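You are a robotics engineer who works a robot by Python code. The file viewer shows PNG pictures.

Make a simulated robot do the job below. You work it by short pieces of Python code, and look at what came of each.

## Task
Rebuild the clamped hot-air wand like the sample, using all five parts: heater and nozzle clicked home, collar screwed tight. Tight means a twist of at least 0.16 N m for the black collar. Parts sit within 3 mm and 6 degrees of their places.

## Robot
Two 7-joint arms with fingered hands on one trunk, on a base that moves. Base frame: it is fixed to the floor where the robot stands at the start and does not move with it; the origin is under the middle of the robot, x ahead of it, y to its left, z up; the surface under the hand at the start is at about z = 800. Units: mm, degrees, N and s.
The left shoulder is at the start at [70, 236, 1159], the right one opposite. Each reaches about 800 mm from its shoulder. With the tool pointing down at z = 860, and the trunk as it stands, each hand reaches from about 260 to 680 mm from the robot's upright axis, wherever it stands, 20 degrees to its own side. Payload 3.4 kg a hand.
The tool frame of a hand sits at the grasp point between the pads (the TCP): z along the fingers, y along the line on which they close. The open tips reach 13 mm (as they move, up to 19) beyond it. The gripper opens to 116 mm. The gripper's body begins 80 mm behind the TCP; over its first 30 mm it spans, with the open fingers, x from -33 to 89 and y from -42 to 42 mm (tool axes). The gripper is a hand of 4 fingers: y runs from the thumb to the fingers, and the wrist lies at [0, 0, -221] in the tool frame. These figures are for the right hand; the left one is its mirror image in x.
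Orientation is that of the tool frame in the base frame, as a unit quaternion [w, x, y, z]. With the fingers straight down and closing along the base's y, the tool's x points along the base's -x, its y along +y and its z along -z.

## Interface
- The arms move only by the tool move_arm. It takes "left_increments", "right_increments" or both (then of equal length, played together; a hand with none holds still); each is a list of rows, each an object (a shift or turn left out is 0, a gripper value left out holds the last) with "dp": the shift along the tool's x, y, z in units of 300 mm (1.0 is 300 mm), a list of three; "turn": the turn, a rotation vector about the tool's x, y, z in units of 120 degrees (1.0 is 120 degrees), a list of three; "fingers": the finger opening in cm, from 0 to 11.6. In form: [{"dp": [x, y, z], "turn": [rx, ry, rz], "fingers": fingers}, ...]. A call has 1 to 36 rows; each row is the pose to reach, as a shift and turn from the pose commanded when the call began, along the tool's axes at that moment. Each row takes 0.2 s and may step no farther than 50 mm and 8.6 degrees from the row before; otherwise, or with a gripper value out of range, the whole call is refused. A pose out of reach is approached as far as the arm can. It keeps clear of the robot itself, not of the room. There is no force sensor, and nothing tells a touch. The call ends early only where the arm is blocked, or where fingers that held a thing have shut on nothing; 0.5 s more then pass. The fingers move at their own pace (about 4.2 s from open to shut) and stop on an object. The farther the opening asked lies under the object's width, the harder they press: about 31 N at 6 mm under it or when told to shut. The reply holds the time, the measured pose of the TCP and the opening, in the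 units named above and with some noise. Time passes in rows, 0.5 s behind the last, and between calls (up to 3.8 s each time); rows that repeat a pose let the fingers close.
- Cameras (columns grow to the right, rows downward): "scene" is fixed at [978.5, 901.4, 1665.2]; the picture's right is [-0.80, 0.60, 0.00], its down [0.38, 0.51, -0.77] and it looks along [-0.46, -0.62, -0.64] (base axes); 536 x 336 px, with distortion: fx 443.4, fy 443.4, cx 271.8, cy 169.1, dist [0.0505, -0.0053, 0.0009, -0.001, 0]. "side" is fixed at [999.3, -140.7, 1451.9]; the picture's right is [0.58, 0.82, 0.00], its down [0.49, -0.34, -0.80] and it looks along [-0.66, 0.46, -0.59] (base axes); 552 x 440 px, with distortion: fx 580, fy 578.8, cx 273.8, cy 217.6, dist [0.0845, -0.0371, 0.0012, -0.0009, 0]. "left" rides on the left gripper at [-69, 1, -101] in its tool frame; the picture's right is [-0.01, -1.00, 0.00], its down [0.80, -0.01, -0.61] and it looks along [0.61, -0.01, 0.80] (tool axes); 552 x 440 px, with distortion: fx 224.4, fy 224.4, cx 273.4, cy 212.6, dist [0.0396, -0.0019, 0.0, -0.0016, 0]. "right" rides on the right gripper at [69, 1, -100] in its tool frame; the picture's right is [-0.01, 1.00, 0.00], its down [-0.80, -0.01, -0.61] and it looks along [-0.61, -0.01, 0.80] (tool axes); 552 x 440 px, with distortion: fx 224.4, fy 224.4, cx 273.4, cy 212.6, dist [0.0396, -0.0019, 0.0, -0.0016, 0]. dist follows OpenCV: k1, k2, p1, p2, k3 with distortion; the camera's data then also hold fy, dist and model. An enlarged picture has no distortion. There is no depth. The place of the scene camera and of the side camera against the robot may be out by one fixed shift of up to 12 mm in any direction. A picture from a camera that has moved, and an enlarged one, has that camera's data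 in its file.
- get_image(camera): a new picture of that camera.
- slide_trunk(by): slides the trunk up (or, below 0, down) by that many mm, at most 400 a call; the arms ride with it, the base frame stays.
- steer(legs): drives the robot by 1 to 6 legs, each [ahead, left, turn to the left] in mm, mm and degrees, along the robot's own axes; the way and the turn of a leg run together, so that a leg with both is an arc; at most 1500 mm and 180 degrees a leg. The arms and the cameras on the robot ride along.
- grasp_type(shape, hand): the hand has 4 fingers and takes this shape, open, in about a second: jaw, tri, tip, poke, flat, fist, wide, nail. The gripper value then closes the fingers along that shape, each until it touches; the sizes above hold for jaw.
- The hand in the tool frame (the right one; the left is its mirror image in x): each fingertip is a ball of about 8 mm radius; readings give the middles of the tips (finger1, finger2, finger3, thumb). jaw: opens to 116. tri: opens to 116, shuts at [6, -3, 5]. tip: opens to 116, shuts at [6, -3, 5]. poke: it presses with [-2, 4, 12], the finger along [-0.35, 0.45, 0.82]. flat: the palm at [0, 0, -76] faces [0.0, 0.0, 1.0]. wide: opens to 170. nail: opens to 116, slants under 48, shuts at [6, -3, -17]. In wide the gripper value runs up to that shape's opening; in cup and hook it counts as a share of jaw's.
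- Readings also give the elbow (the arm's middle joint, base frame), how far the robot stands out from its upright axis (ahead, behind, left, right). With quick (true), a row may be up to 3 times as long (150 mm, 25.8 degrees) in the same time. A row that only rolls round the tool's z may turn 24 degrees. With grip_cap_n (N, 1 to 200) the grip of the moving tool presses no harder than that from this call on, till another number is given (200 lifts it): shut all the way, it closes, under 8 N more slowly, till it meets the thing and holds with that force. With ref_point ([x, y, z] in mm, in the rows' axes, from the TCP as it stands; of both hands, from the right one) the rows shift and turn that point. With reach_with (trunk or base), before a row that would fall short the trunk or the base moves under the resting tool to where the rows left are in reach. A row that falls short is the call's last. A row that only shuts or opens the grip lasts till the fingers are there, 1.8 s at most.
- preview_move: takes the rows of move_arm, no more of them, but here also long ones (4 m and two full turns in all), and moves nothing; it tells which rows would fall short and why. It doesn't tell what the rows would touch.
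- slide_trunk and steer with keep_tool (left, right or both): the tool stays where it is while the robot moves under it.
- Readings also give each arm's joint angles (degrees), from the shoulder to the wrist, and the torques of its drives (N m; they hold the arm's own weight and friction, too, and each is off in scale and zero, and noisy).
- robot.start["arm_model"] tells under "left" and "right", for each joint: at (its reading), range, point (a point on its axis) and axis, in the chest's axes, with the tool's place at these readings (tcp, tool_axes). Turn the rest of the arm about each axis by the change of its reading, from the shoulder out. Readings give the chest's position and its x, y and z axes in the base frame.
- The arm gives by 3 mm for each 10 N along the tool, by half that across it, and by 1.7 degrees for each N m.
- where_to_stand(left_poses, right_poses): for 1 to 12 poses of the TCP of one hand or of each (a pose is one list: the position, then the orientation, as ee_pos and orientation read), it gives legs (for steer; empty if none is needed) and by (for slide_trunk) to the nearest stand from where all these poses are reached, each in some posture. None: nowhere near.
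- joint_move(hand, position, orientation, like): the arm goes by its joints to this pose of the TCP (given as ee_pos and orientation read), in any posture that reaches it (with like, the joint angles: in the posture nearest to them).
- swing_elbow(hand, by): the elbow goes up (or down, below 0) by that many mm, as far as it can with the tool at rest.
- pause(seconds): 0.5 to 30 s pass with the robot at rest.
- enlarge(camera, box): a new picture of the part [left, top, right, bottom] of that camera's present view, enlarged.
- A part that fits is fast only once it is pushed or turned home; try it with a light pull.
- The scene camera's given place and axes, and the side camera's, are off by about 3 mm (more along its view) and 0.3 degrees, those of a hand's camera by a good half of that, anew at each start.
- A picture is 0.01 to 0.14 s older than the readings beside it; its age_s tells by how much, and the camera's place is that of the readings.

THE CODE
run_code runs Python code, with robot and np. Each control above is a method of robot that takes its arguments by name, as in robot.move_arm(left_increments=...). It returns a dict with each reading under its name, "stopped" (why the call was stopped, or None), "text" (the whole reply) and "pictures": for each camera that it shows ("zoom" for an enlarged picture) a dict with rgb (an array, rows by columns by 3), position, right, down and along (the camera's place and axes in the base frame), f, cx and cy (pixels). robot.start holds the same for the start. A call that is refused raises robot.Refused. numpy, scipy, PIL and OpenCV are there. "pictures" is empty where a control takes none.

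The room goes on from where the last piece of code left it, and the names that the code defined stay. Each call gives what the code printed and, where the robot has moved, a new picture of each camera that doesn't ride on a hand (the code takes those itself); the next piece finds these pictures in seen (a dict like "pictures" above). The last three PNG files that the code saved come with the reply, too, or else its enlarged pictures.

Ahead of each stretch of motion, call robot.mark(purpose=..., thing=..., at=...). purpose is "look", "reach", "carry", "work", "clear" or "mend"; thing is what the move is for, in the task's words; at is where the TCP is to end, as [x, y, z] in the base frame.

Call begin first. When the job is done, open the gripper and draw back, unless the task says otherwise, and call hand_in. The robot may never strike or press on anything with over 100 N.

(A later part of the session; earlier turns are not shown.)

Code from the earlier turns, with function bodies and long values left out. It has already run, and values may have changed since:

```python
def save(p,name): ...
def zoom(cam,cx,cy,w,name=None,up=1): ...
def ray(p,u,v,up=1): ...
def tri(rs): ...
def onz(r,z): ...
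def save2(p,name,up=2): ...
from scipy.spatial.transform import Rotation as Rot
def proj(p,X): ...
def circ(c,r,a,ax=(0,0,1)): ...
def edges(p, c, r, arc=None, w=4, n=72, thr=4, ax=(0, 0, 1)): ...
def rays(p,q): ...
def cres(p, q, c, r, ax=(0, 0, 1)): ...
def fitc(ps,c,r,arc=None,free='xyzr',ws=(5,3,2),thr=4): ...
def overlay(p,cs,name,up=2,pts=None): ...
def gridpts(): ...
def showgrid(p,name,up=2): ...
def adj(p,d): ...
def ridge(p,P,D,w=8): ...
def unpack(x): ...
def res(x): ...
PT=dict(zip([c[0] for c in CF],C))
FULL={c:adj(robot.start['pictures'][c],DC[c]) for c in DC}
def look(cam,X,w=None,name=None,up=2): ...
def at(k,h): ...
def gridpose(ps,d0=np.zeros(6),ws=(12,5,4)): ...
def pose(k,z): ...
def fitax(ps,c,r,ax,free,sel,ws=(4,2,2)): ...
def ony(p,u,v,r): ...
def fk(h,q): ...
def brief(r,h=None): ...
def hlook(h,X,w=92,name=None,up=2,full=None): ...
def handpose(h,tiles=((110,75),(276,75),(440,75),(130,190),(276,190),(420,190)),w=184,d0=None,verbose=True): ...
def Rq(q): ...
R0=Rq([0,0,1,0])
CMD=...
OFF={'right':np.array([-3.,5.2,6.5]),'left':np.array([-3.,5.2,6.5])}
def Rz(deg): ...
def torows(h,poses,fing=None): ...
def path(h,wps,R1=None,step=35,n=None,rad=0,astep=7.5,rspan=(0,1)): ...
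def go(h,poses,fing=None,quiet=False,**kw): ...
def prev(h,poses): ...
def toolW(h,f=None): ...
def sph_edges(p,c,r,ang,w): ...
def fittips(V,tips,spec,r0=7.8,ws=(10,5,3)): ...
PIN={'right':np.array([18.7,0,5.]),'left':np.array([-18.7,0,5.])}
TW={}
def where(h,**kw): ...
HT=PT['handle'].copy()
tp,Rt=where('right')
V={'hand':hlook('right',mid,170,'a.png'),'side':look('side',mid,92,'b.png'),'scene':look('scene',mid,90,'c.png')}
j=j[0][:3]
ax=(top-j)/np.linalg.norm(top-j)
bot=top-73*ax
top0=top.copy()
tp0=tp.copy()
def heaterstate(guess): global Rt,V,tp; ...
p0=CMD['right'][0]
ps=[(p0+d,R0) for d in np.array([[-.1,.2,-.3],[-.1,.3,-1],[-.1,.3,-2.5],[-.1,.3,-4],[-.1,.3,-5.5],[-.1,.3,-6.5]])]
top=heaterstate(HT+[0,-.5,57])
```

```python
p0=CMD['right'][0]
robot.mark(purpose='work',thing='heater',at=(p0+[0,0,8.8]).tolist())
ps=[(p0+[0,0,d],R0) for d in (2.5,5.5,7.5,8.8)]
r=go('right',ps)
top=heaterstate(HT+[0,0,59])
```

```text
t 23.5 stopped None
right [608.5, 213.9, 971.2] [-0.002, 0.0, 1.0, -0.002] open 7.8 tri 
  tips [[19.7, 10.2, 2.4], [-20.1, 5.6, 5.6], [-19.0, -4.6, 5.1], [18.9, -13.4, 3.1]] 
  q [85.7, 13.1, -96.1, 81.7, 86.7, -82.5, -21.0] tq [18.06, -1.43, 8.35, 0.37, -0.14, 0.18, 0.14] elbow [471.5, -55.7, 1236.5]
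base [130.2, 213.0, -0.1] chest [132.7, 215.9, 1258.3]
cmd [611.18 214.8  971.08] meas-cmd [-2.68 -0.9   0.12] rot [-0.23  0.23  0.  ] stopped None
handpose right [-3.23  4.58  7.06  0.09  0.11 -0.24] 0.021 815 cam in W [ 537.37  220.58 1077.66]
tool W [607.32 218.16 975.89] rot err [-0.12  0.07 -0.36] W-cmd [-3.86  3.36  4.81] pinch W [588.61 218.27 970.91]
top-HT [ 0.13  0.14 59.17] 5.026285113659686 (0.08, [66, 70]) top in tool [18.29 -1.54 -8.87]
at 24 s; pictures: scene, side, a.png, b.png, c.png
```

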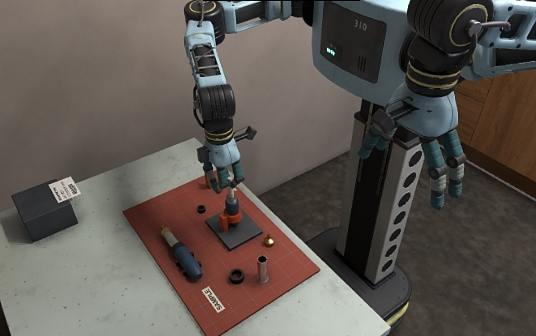

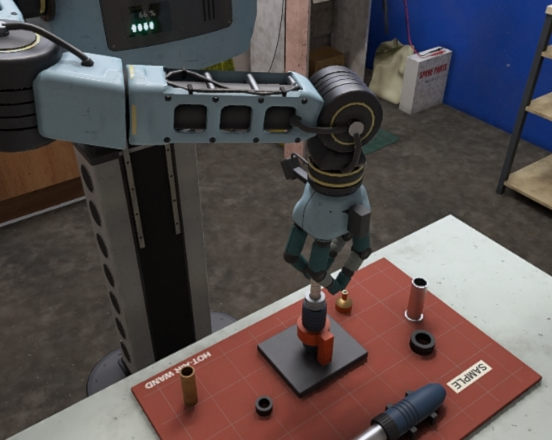

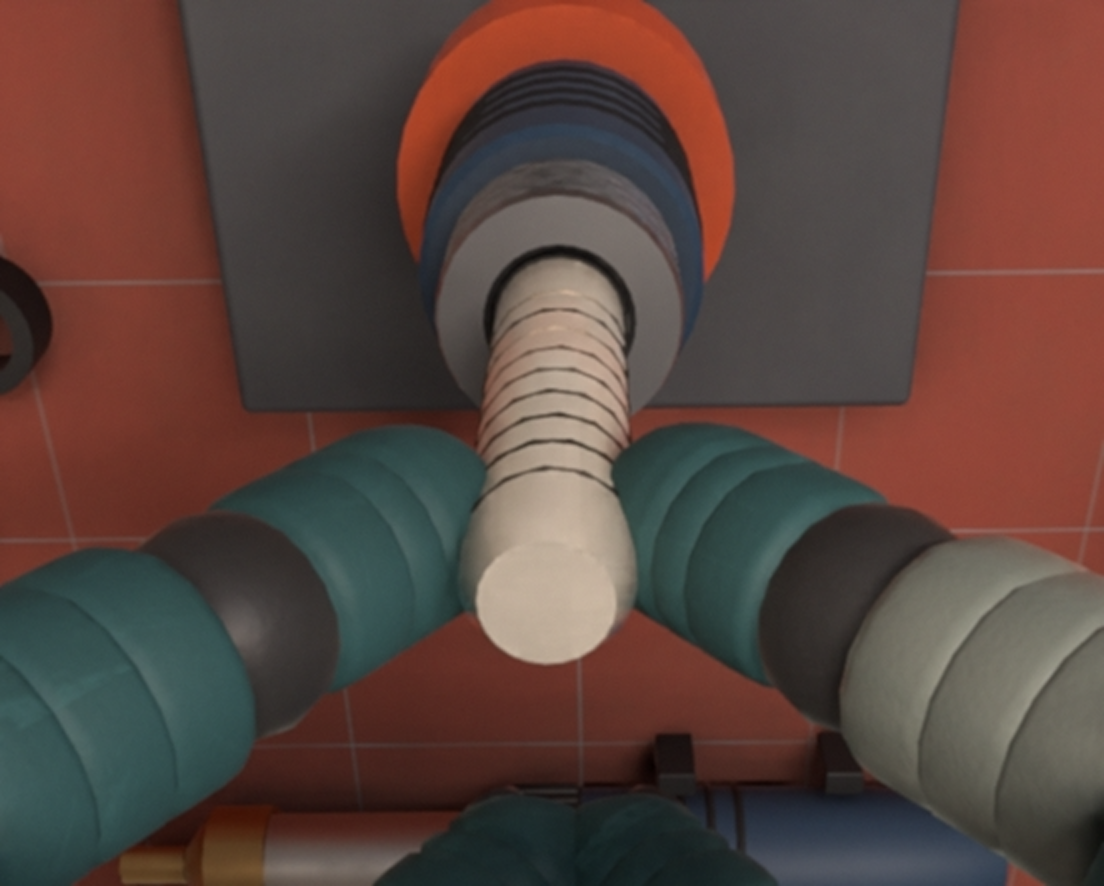

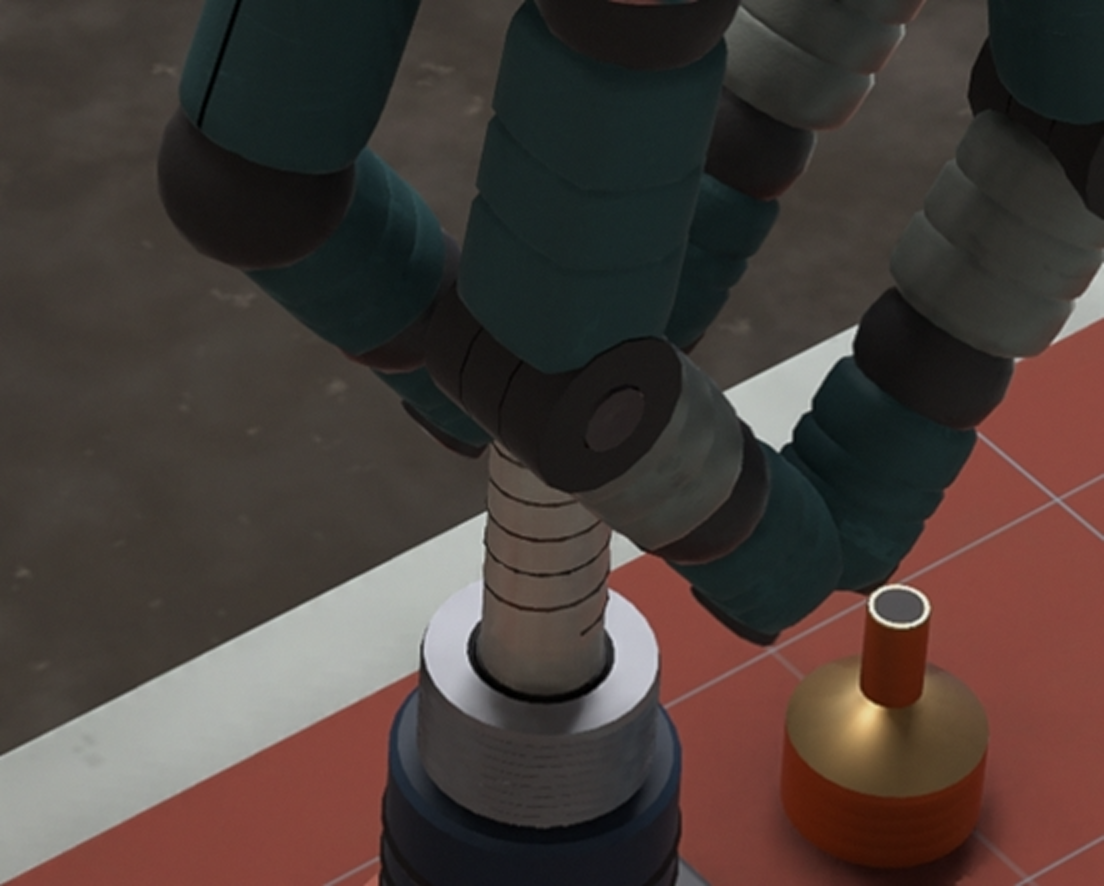

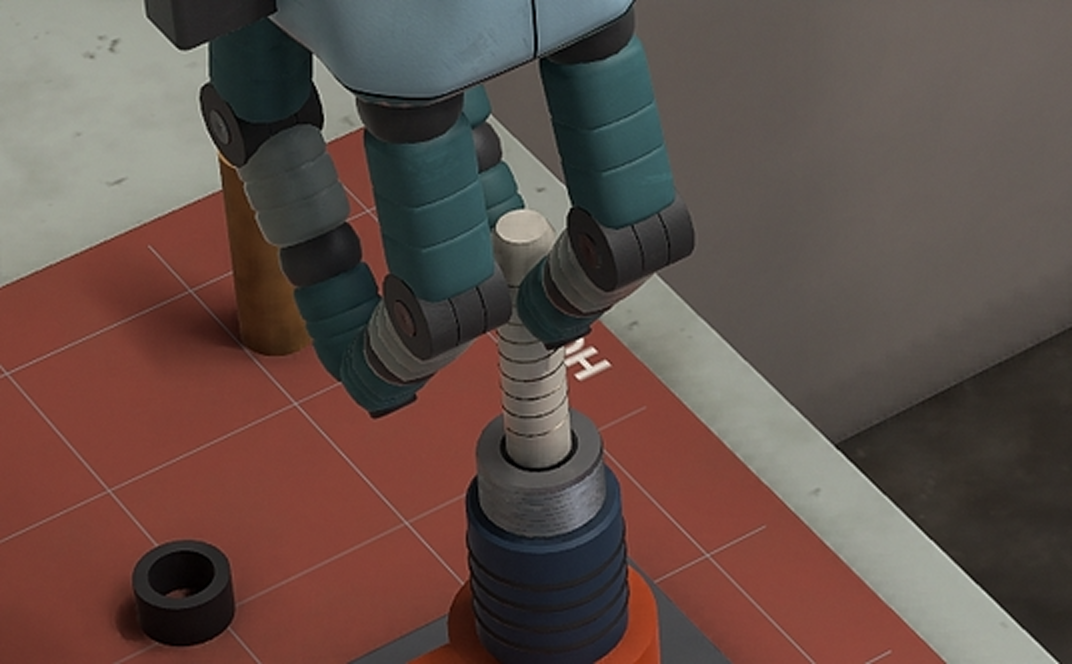

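```python
p0=CMD['right'][0]
robot.mark(purpose='clear',thing='heater',at=(p0+[0,0,40]).tolist())
r=go('right',[(p0+[0,0,-1.2],R0)]*2,32,quiet=True)
OFF['right']=np.array([-4.3,3.2,6.2]);PIN['right']=np.array([18.5,-0.6,5])
gW=at('sleeve',46);tgt=gW-R0@PIN['right']-OFF['right']
robot.mark(purpose='reach',thing='brown sleeve',at=tgt.tolist())
p0=CMD['right'][0]
ps=path('right',[p0+[0,0,55],np.r_[tgt[:2],p0[2]+25],tgt],R0,n=20,rad=[28,80])
r=go('right',ps,32)
tp,Rt=where('right');print('err',tp+Rt@PIN['right']-gW)
hlook('right',gW,200,'a.png');pp=look('side',HT+[0,0,30],92,'b.png');pc=look('scene',HT+[0,0,30],90,'c.png');
print(fitc([pc],HT+[0,0,59.1],5,free='xyr')[0][:3]-HT)
```

```text
cmd [611.18 214.8  969.88] meas-cmd [-2.68 -0.9   1.32] rot [-0.11  0.23 -0.11] stopped None
t 28.9 stopped None
right [578.6, 38.9, 860.1] [-0.002, 0.001, 1.0, -0.001] open 31.2 tri 
  tips [[18.2, 24.0, 4.6], [-18.2, 23.8, 3.8], [-18.7, -24.2, 4.0], [18.8, -23.8, 5.3]] 
  q [75.9, 43.0, -103.8, 98.5, 75.4, -68.8, -30.5] tq [12.61, -1.26, 6.45, 1.38, -0.08, -0.07, 0.09] elbow [410.2, -191.5, 1200.7]
base [130.2, 213.0, -0.1] chest [133.4, 214.3, 1258.8]
cmd [581.3   39.08 858.38] meas-cmd [-2.7  -0.18  1.72] rot [-0.11  0.23 -0.11] stopped None
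handpose right [-3.4   4.54  7.04  0.03  0.14 -0.29] 0.013 119 cam in W [506.8   44.84 967.34]
tool W [576.63  42.54 865.48] rot err [-0.04  0.13 -0.37] W-cmd [-4.67  3.46  7.1 ] pinch W [558.12  42.05 860.52]
err [-0.38  0.38  0.94]
[-0.04  0.13 59.1 ]
at 29 s; pictures: scene, side, a.png, b.png, c.png
```

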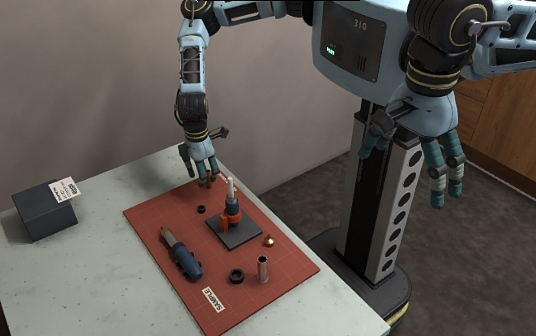

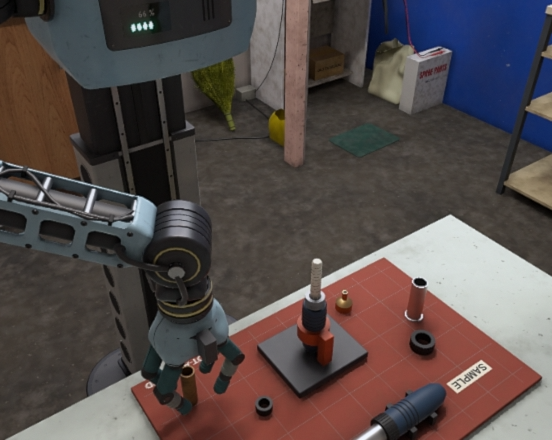

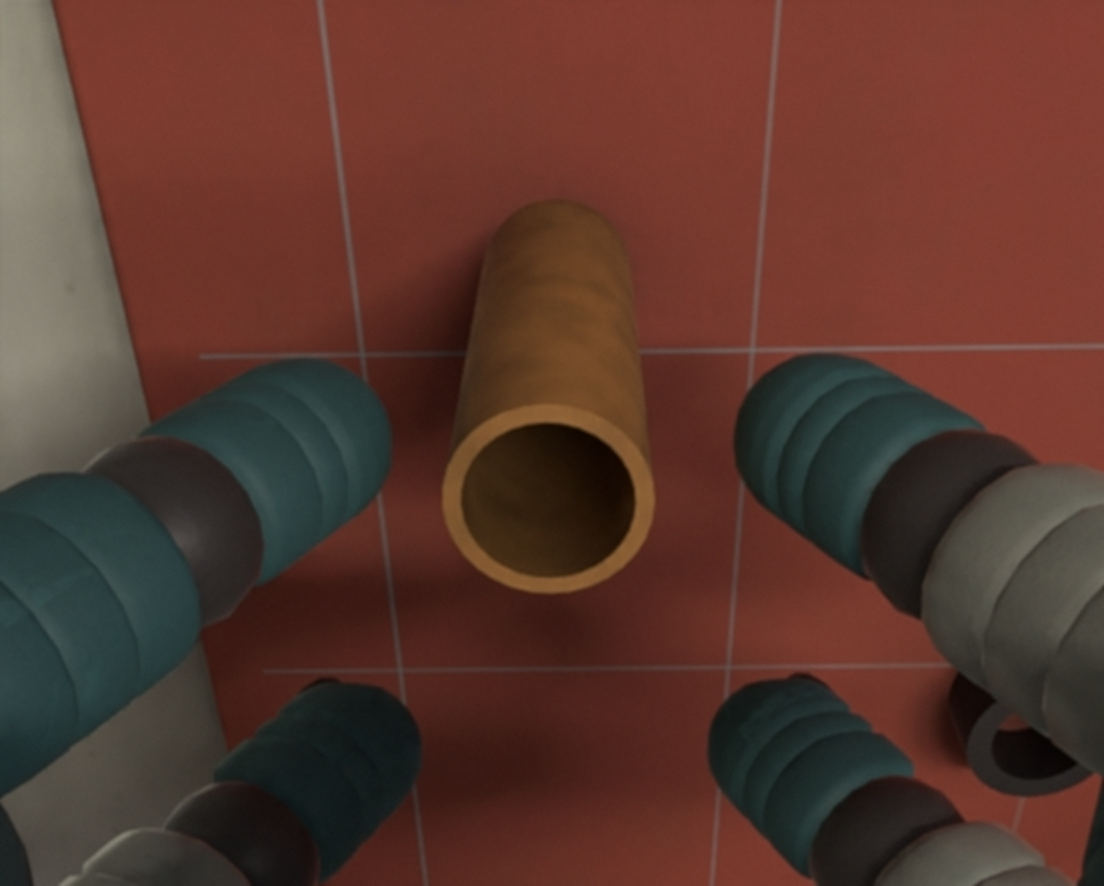

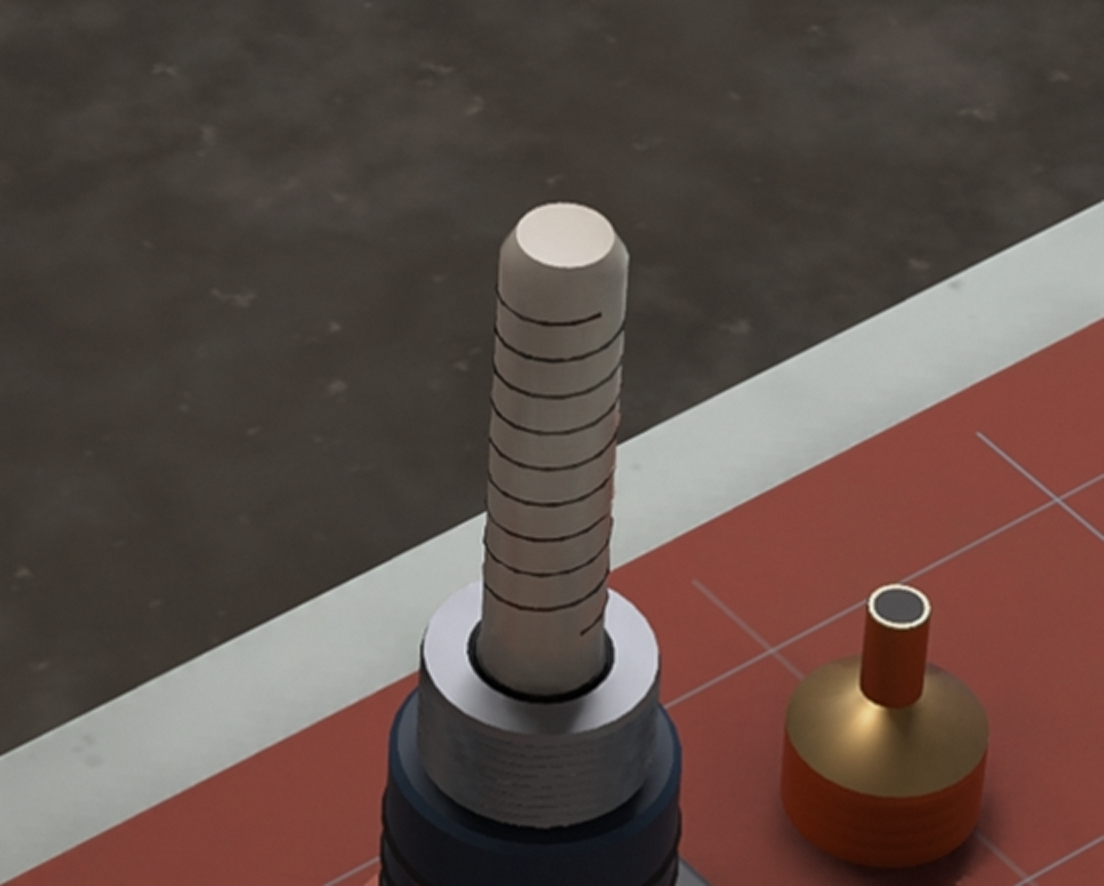

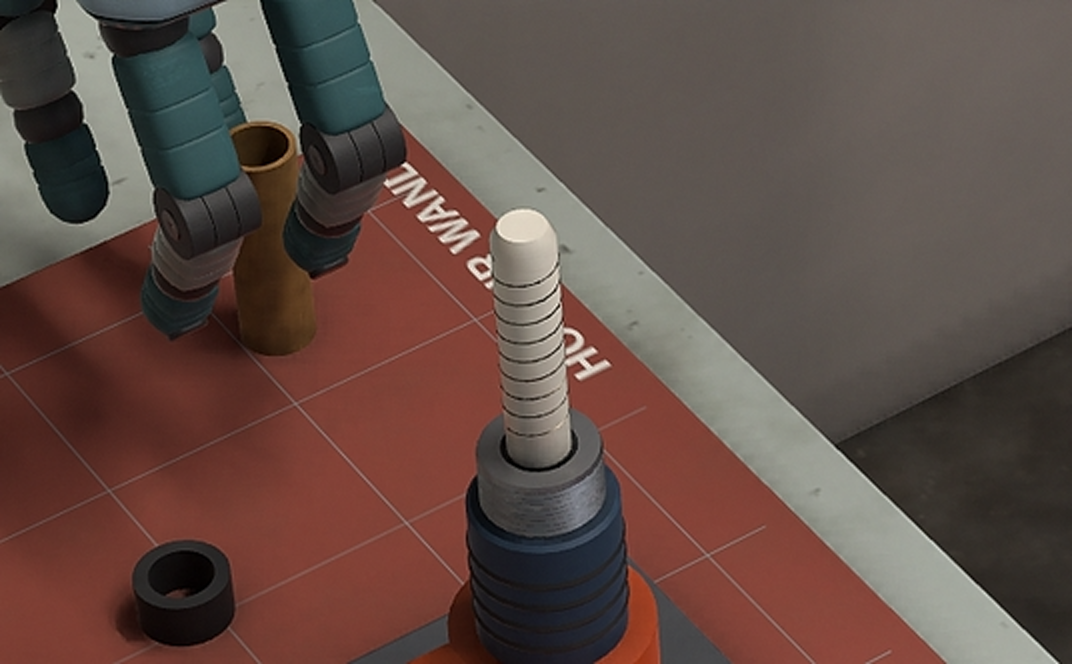

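```python
p1=CMD['right'][0]+[0.4,-0.5,0]
r=go('right',[(p1,R0)]*2,[25,0],grip_cap_n=8)
tp,Rt=where('right');print('err',tp+Rt@PIN['right']-gW)
ph=hlook('right',gW,200,'a.png');pc=look('scene',gW,90,'c.png');
st=fitc([ph,pc],PT['sleeve']+[0,0,.5],7.48,ws=(3,2,2));print(st,PT['sleeve'])
print(fitc([ph],PT['sleeve']+[0,0,.5],7.48,free='xyz',ws=(4,2,2)))
```

```text
t 31.1 stopped None
right [578.7, 36.9, 860.3] [-0.002, 0.001, 1.0, -0.001] open 8.6 tri 
  tips [[19.0, 16.7, 5.3], [-19.2, 5.7, 3.5], [-19.0, -6.4, 3.1], [19.5, -14.1, 5.3]] 
  q [75.8, 43.2, -103.8, 98.5, 75.4, -68.7, -30.7] tq [13.49, -0.55, 6.43, 1.74, 0.01, -0.16, 0.06] elbow [410.2, -191.5, 1200.7]
base [130.2, 213.0, -0.1] chest [133.5, 214.3, 1258.8]
cmd [581.7   38.58 858.38] meas-cmd [-3.   -1.68  1.92] rot [-0.11  0.23 -0.11] stopped None
handpose right [-3.67  4.93  5.47  0.08  0.12 -0.24] 0.012 103 cam in W [507.03  43.83 967.07]
tool W [576.95  41.59 865.27] rot err [ 0.    0.08 -0.38] W-cmd [-4.75  3.01  6.89] pinch W [558.44  41.12 860.3 ]
err [-0.06 -0.56  0.72]
(array([559.36,  41.52, 871.29,   7.59]), 0.21, [14, 70]) [558.5   41.68 871.56]
(array([557.39,  42.22, 875.51,   7.48]), 0.47, [25])
at 31 s; pictures: scene, side, a.png, c.png
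```

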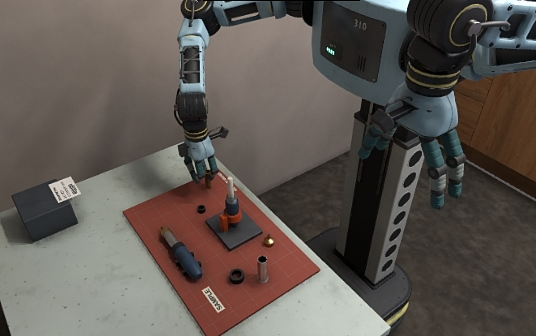

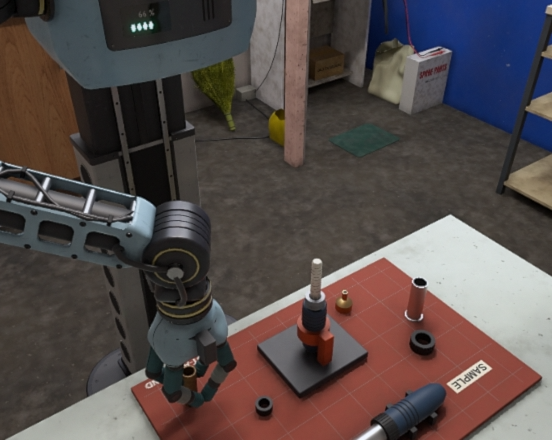

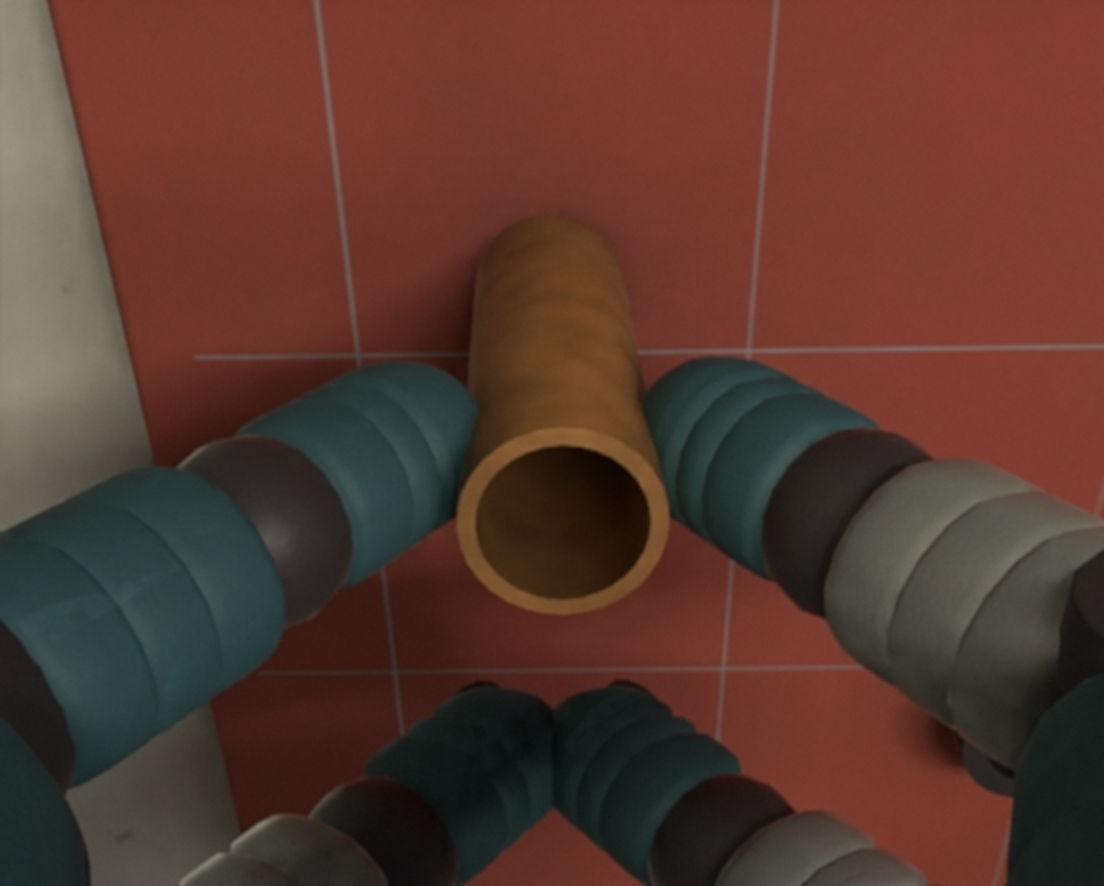

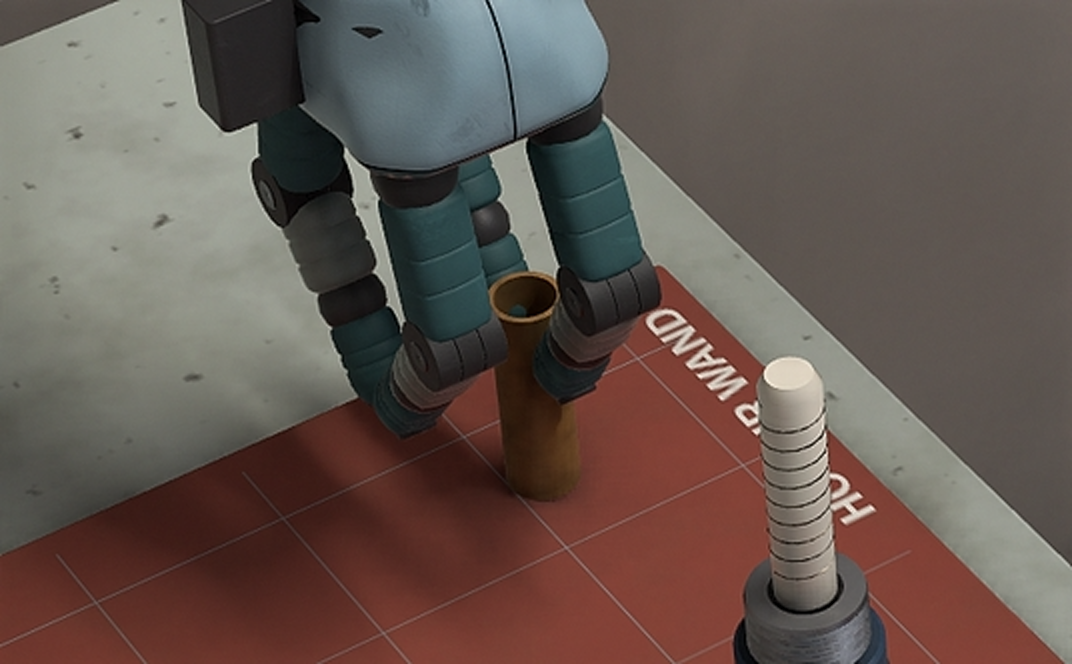

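```python
p0=CMD['right'][0];OFF['right']=np.array([-4.0,3.2,6.2])
tgt=HT+[-.7,0,59.2+7+46]-R0@PIN['right']-OFF['right']
robot.mark(purpose='carry',thing='brown sleeve',at=(tgt-[0,0,66]).tolist())
ps=path('right',[np.r_[p0[:2],tgt[2]+22],tgt+[0,0,22],tgt],R0,n=20,rad=[120,30])
r=go('right',ps)
tp,Rt=where('right')
mid=HT+[0,0,85]
V={'hand':hlook('right',mid+[0,0,10],170,'a.png'),'side':look('side',mid,92,'b.png'),'scene':look('scene',mid,90,'c.png')}
```

```text
t 35.5 stopped None
right [608.2, 213.8, 1037.5] [-0.002, 0.001, 1.0, -0.002] open 8.0 tri 
  tips [[19.0, 16.7, 5.3], [-19.2, 5.7, 3.5], [-19.0, -6.4, 3.1], [19.5, -14.1, 5.3]] 
  q [92.4, 14.0, -92.7, 83.4, 92.5, -88.2, -20.7] tq [15.11, -0.72, 7.03, 0.14, -0.06, -0.1, 0.04] elbow [472.8, -63.9, 1264.8]
base [130.2, 213.0, -0.1] chest [133.9, 215.7, 1258.8]
cmd [ 610.7   214.02 1036.6 ] meas-cmd [-2.5  -0.22  0.9 ] rot [-0.23  0.23 -0.11] stopped None
handpose right [-3.24  5.62  6.25  0.06  0.07 -0.18] 0.021 1194 cam in W [ 537.16  220.12 1144.65]
tool W [ 607.14  217.7  1042.9 ] rot err [-0.09  0.05 -0.4 ] W-cmd [-3.56  3.68  6.29] pinch W [ 588.63  217.22 1037.91]
at 35 s; pictures: scene, side, a.png, b.png, c.png
```

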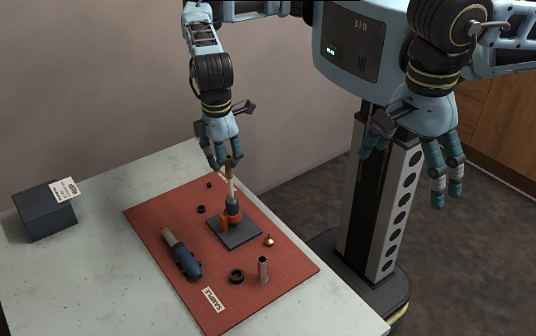

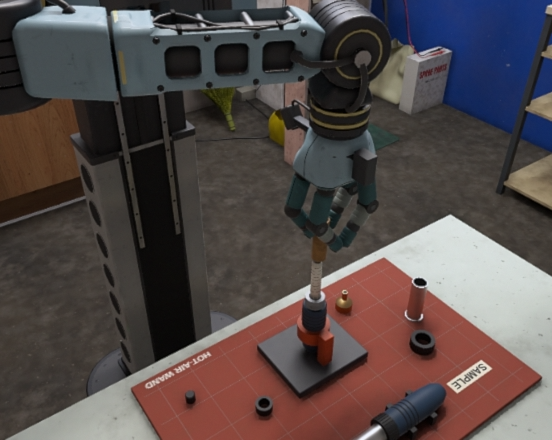

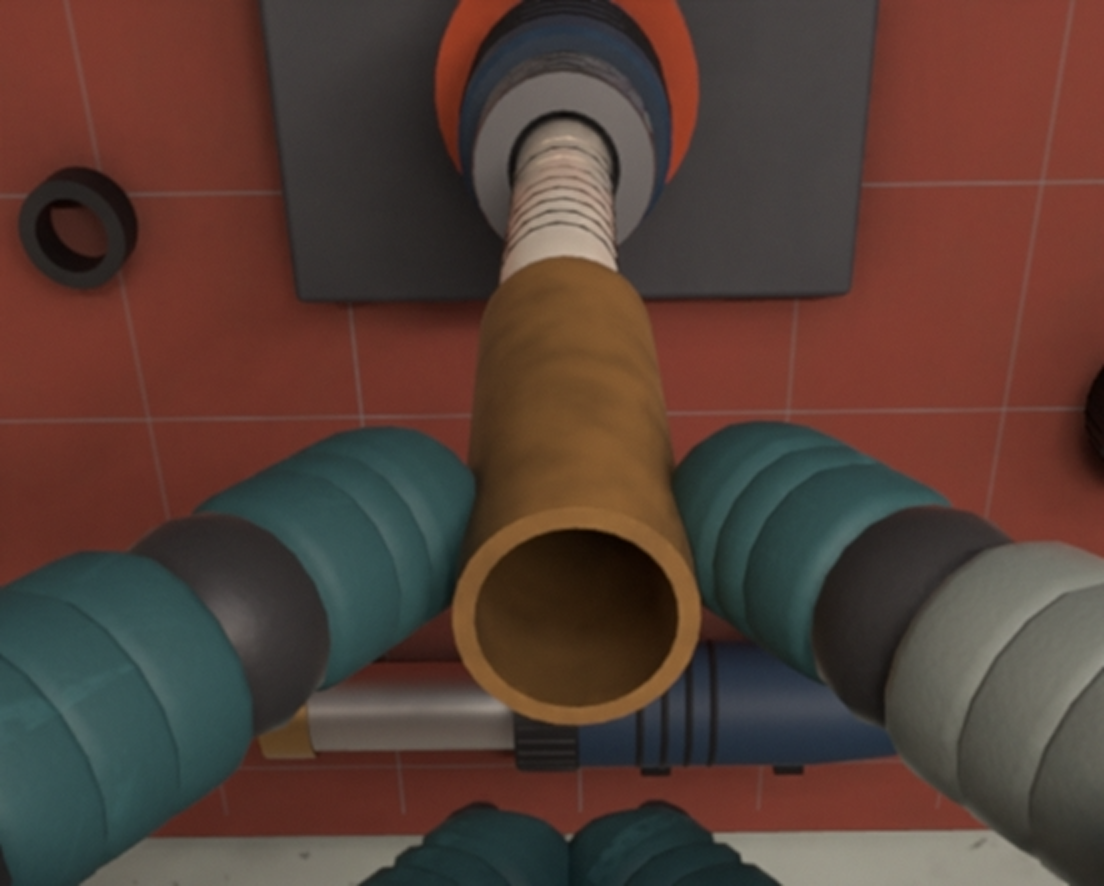

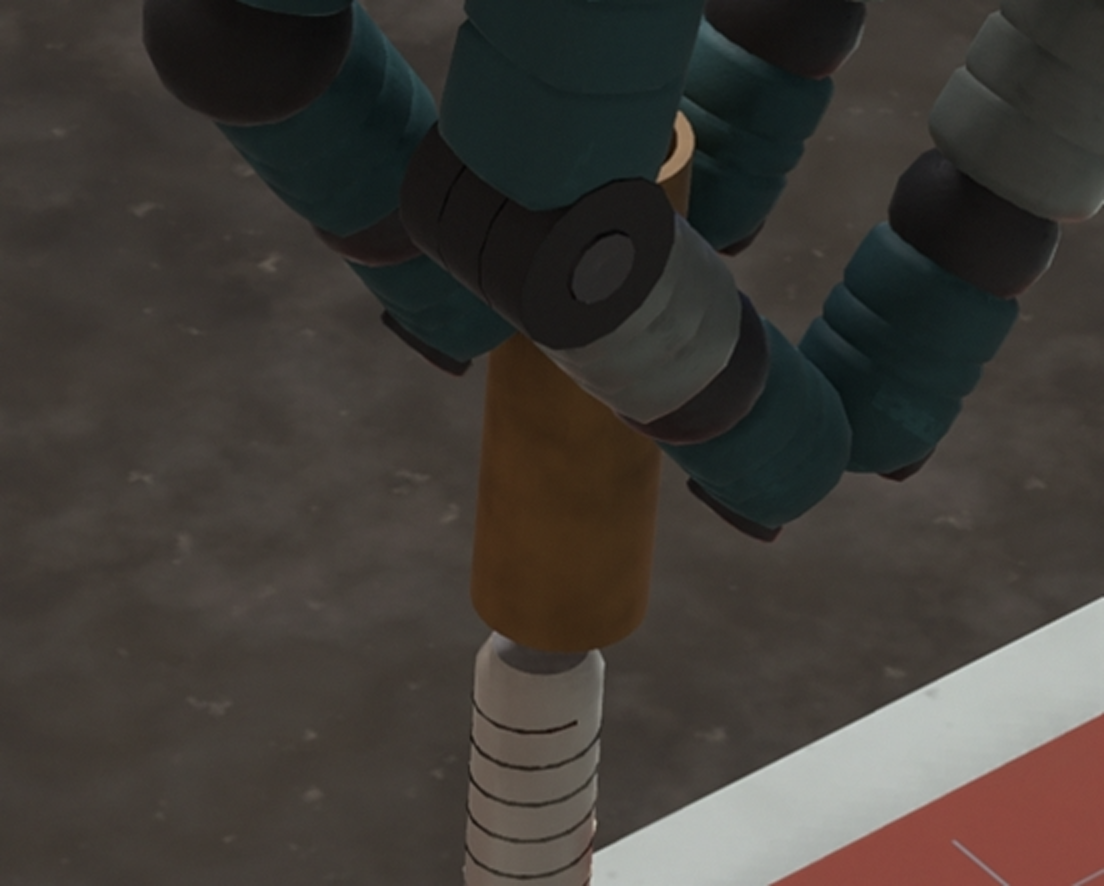

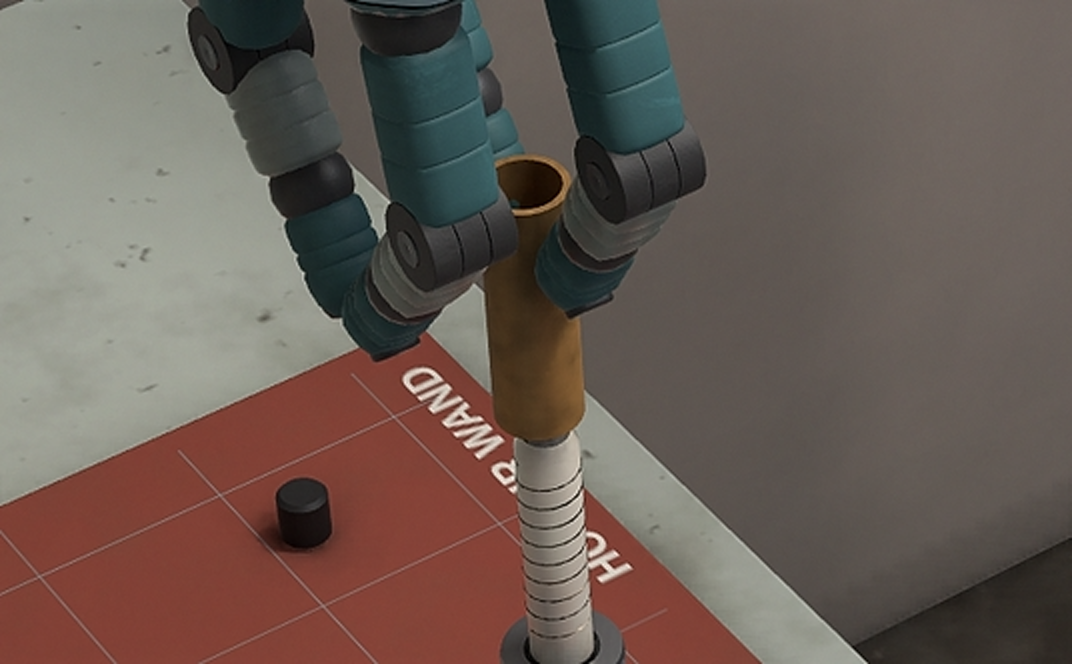

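```python
t0=tri([ray(V['hand'],577,612,2),ray(V['scene'],528,185,2)]);print(t0)
top=fitc([V['hand'],V['scene']],t0[0],7.48,ws=(4,2,2));print(top,top[0][:3]-HT)
bot=fitc(list(V.values()),top[0][:3]-[0,0,58],9.05,(-60,60),ws=(6,3,2),free='xyz');print(bot,bot[0][:3]-HT)
top=top[0][:3];bot=bot[0][:3];ax=(top-bot)/np.linalg.norm(top-bot);print(np.degrees(ax[:2]),np.linalg.norm(top-bot))
overlay(V['side'],[(top,9.05),(bot,9.05),(HT+[0,0,59.15],5)],'a.png')
```

```text
(array([ 589.93,  219.1 , 1049.5 ]), [0.17, 0.17])
(array([ 590.66,  218.89, 1049.81,    7.49]), 0.24, [72, 53]) [  1.76   2.27 124.21]
(array([590.31, 217.64, 991.71,   9.05]), 0.15, [69, 71, 61]) [ 1.41  1.02 66.11]
[0.34 1.23] 58.114489844270494
at 35 s; pictures: a.png
```

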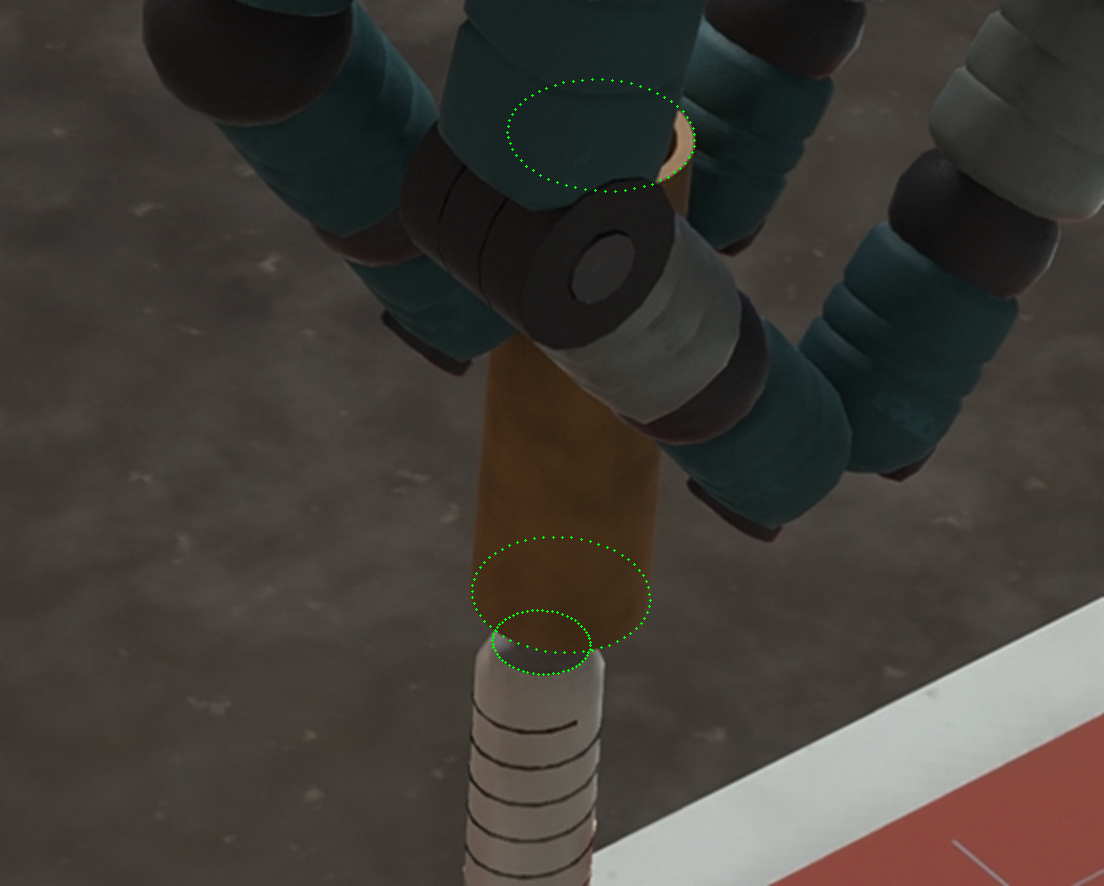

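```python
def align(h,ref,ax,target):
    tp,Rt=TW[h];v=np.cross(ax,[0,0,1.]);dR=Rot.from_rotvec(v).as_matrix()
    return CMD[h][0]+(target+dR@(tp-ref)-tp),dR@CMD[h][1]
AX=HT+[0,.08,0]
p1,R1=align('right',bot,ax,AX+[0,0,62])
ps=path('right',[p1],R1,n=2)+[(p1-[0,0,d],R1) for d in (3,7,12,19,27,35,43,50,55,59,61,62)]
r=go('right',ps)
tp,Rt=where('right')
mid=HT+[0,0,30]
V={'hand':hlook('right',mid+[0,0,10],170,'a.png'),'side':look('side',mid,92,'b.png'),'scene':look('scene',mid,90,'c.png')}
b=fitc(list(V.values()),HT+[0,0,.2],9.05,(-60,60),ws=(6,3,2),free='xyz');print(b,b[0][:3]-HT)
t=fitc([V['hand']],HT+[0,0,58.2],9.05,ws=(6,3,2),free='xyz');print(t,t[0][:3]-HT)
```

```text
t 38.7 stopped None
right [605.7, 210.5, 970.7] [0.003, -0.001, 1.0, 0.012] open 8.0 tri 
  tips [[19.6, 16.0, 4.9], [-19.2, 5.7, 3.5], [-19.0, -6.4, 3.1], [19.5, -14.1, 5.3]] 
  q [86.9, 15.3, -97.4, 84.5, 87.9, -80.0, -20.4] tq [15.87, -1.26, 6.32, 0.97, 0.04, -0.09, 0.09] elbow [467.9, -65.2, 1241.1]
base [130.2, 213.0, -0.1] chest [133.8, 215.9, 1258.4]
cmd [608.99 211.98 970.59] meas-cmd [-3.29 -1.48  0.11] rot [ 0.14 -0.    0.11] stopped None
handpose right [-2.62  4.67  6.51  0.11  0.13 -0.2 ] 0.02 855 cam in W [ 534.08  214.87 1078.01]
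tool W [604.84 215.28 976.76] rot err [ 0.25 -0.04 -0.37] W-cmd [-4.15  3.3   6.18] pinch W [586.37 214.93 971.63]
(array([588.71, 216.81, 925.56,   9.05]), 0.23, [72, 60, 72]) [-0.19  0.18 -0.05]
(array([587.6 , 215.97, 984.86,   9.05]), 0.21, [72]) [-1.3  -0.66 59.26]
at 39 s; pictures: scene, side, a.png, b.png, c.png
```

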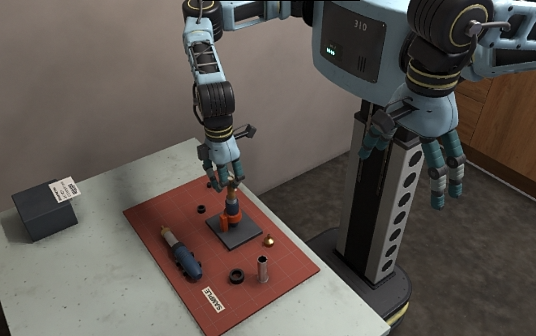

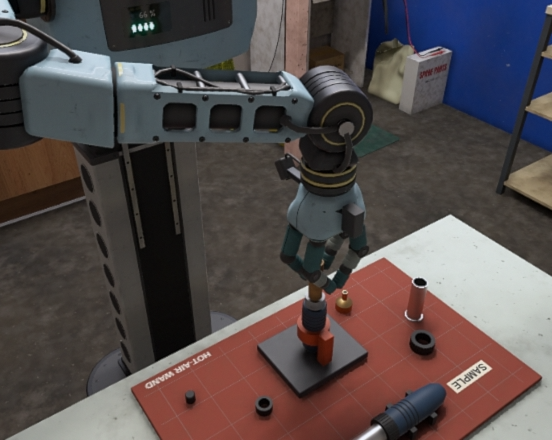

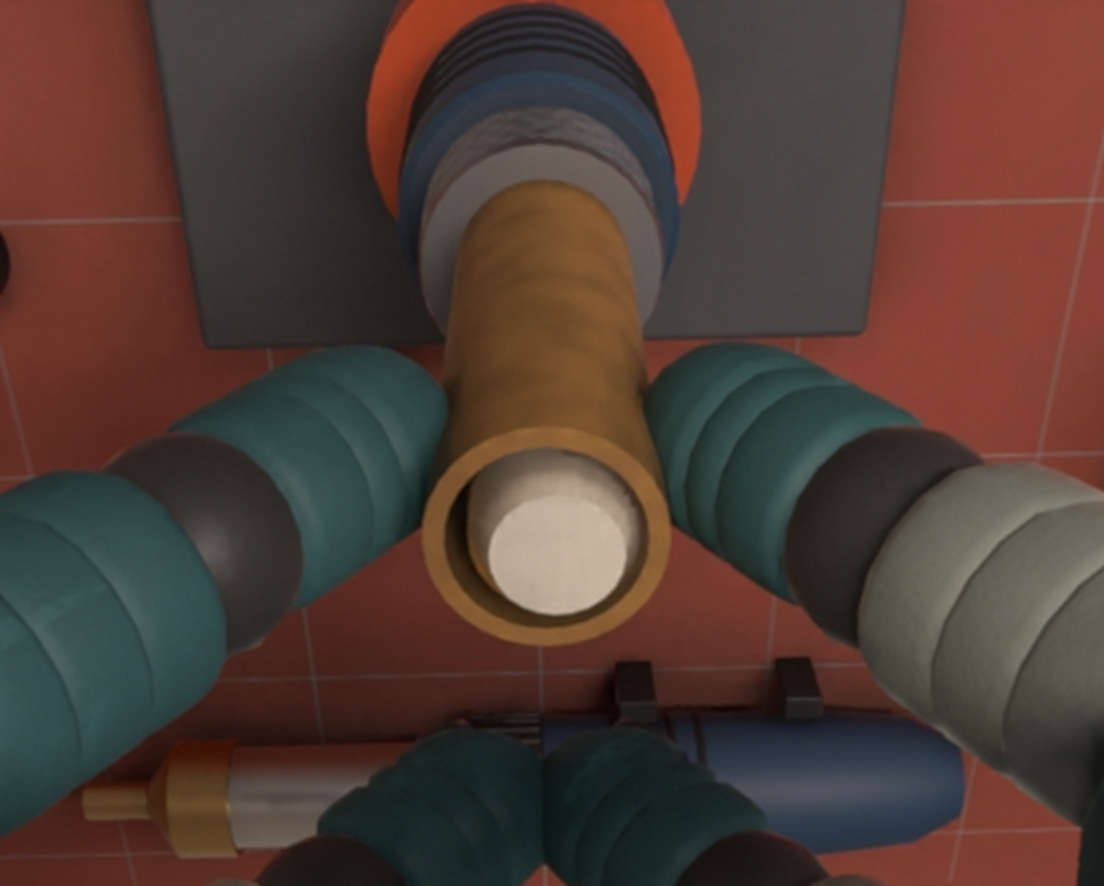

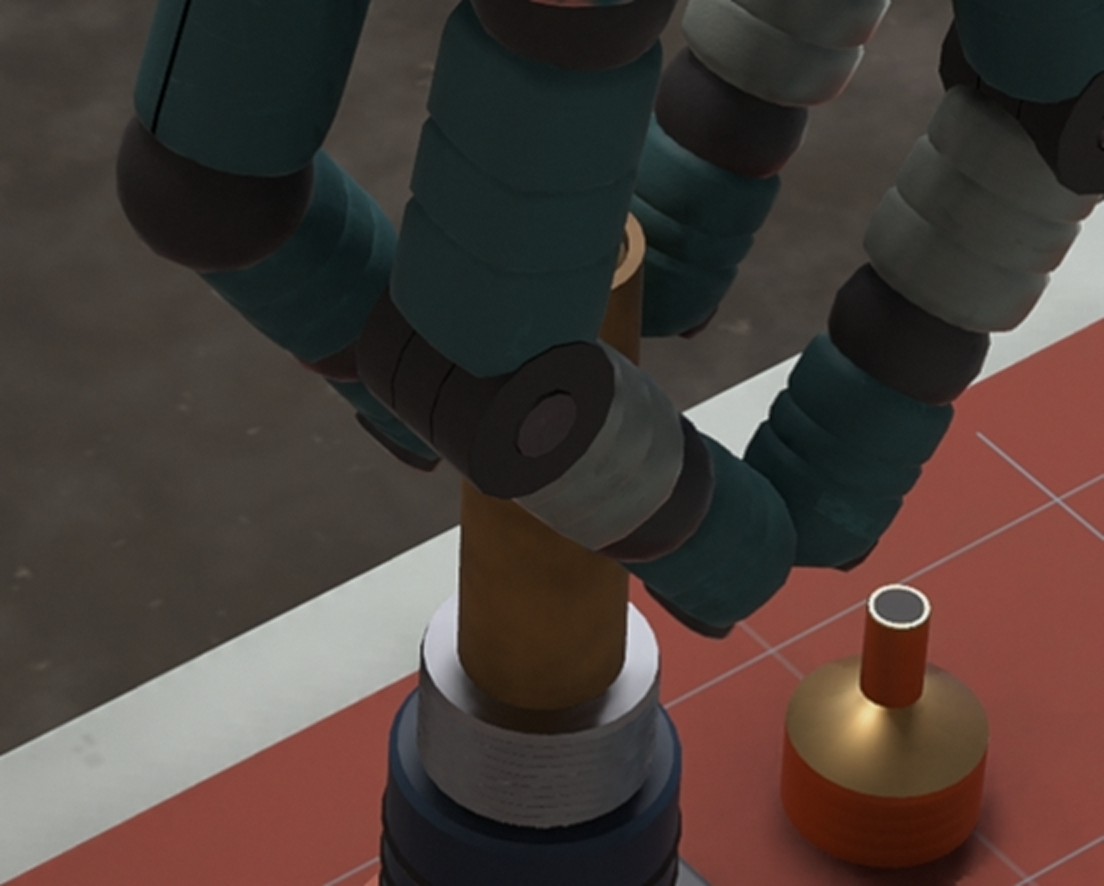

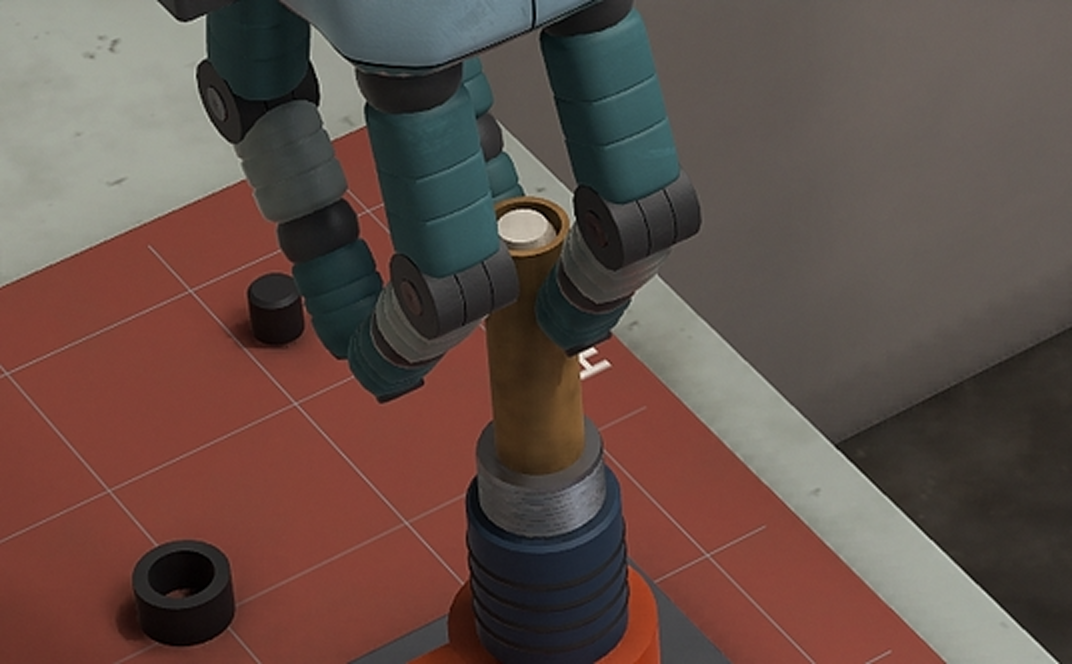

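```python
print('wall',onz(ray(FULL['scene'],290,180),0))
p0,R1=CMD['right'];park=np.array([520,-70,1060.])
robot.mark(purpose='clear',thing='brown sleeve',at=park.tolist())
r=go('right',[(p0+[.5,.6,0],R1)]*3,[0,34,34],quiet=True)
p0=CMD['right'][0]
r=go('right',path('right',[p0+[0,0,70],park],R0,n=13,rad=42),34)
RL=Rz(-10)@R0
gW=at('tube',55);tgt=gW-RL@PIN['left']-OFF['left']
ps=path('left',[tgt+[0,0,130],tgt+[0,0,45]],RL,step=42,rad=70);prev('left',ps)
robot.mark(purpose='reach',thing='steel tube',at=tgt.tolist())
r=go('left',ps,40)
tp,Rt=where('left')
tipsW=tp+np.array([[-18.6,28,5],[18.6,28,5],[18.6,-28,5],[-18.6,-28,5]])@Rt.T
V={'side':look('side',tipsW.mean(0),100),'scene':look('scene',tipsW.mean(0),90),'hand':hlook('left',tipsW.mean(0),200)}
for (k,p),nm in zip(V.items(),['a.png','b.png','c.png']):
    overlay(p,[(c,7.7,p['position']-c) for c in tipsW],nm)
```

```text
wall [-240.92 -558.54    0.  ]
cmd [609.49 212.58 970.59] meas-cmd [-2.49  0.42  0.91] rot [0.14 0.11 0.  ] stopped None
t 43.4 stopped None
right [518.2, -70.3, 1060.5] [-0.001, 0.001, 1.0, 0.004] open 35.3 tri 
  tips [[19.2, 26.3, 4.9], [-18.6, 24.8, 3.7], [-18.8, -25.0, 4.7], [18.9, -25.1, 4.0]] 
  q [97.4, 75.9, -92.9, 124.3, 94.1, -92.2, -41.5] tq [8.32, -1.76, 6.28, -0.1, -0.08, -0.1, 0.09] elbow [293.9, -281.4, 1268.5]
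base [130.2, 213.0, -0.1] chest [133.9, 214.8, 1256.7]
cmd [ 520.  -70. 1060.] meas-cmd [-1.8 -0.3  0.5] rot [ 0.46  0.11 -0.11] stopped None
left hand would fall short: row 13, 14, 15, 16 (row 13: joint 1, 2 at its end (1 is at the shoulder); short by 6.0 mm and 0.0 degrees; another posture of the arm reaches the last pose; with reach_with the robot looks for a place from which the rows are in reach)
left fingertips at the last pose, as now bent (base frame): [[634.0, 446.0, 907.0], [597.0, 453.0, 907.0], [574.0, 323.0, 907.0], [611.0, 316.0, 907.0]]
t 47.2 stopped None
left [602.6, 387.4, 957.4] [0.001, 0.078, 0.997, 0.0] open 38.8 jaw 
  tips [[-18.8, 28.2, 5.1], [18.6, 28.1, 4.4], [19.2, -28.3, 5.7], [-18.9, -28.8, 4.7]] 
  q [-66.1, 146.3, 45.1, 101.1, 106.2, -57.0, 135.9] tq [8.55, 0.57, 3.47, -1.34, -0.07, 0.0, 0.0] elbow [424.6, 586.9, 1335.1]
base [130.2, 213.0, -0.1] chest [134.3, 212.8, 1259.1]
cmd [603.81 384.65 912.08] meas-cmd [-1.21  2.75 45.32] rot [-0.01 -0.11  1.05] stopped None
handpose left [-1.65  4.79  5.16  0.13 -0.02 -0.28] 0.013 480 cam in W [ 670.05  382.49 1063.76]
tool W [601.74 392.42 962.87] rot err [-0.1  -0.14  0.8 ] W-cmd [-2.07  7.77 50.79] pinch W [620.21 389.42 957.92]
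at 47 s; pictures: scene, side, a.png, b.png, c.png
```

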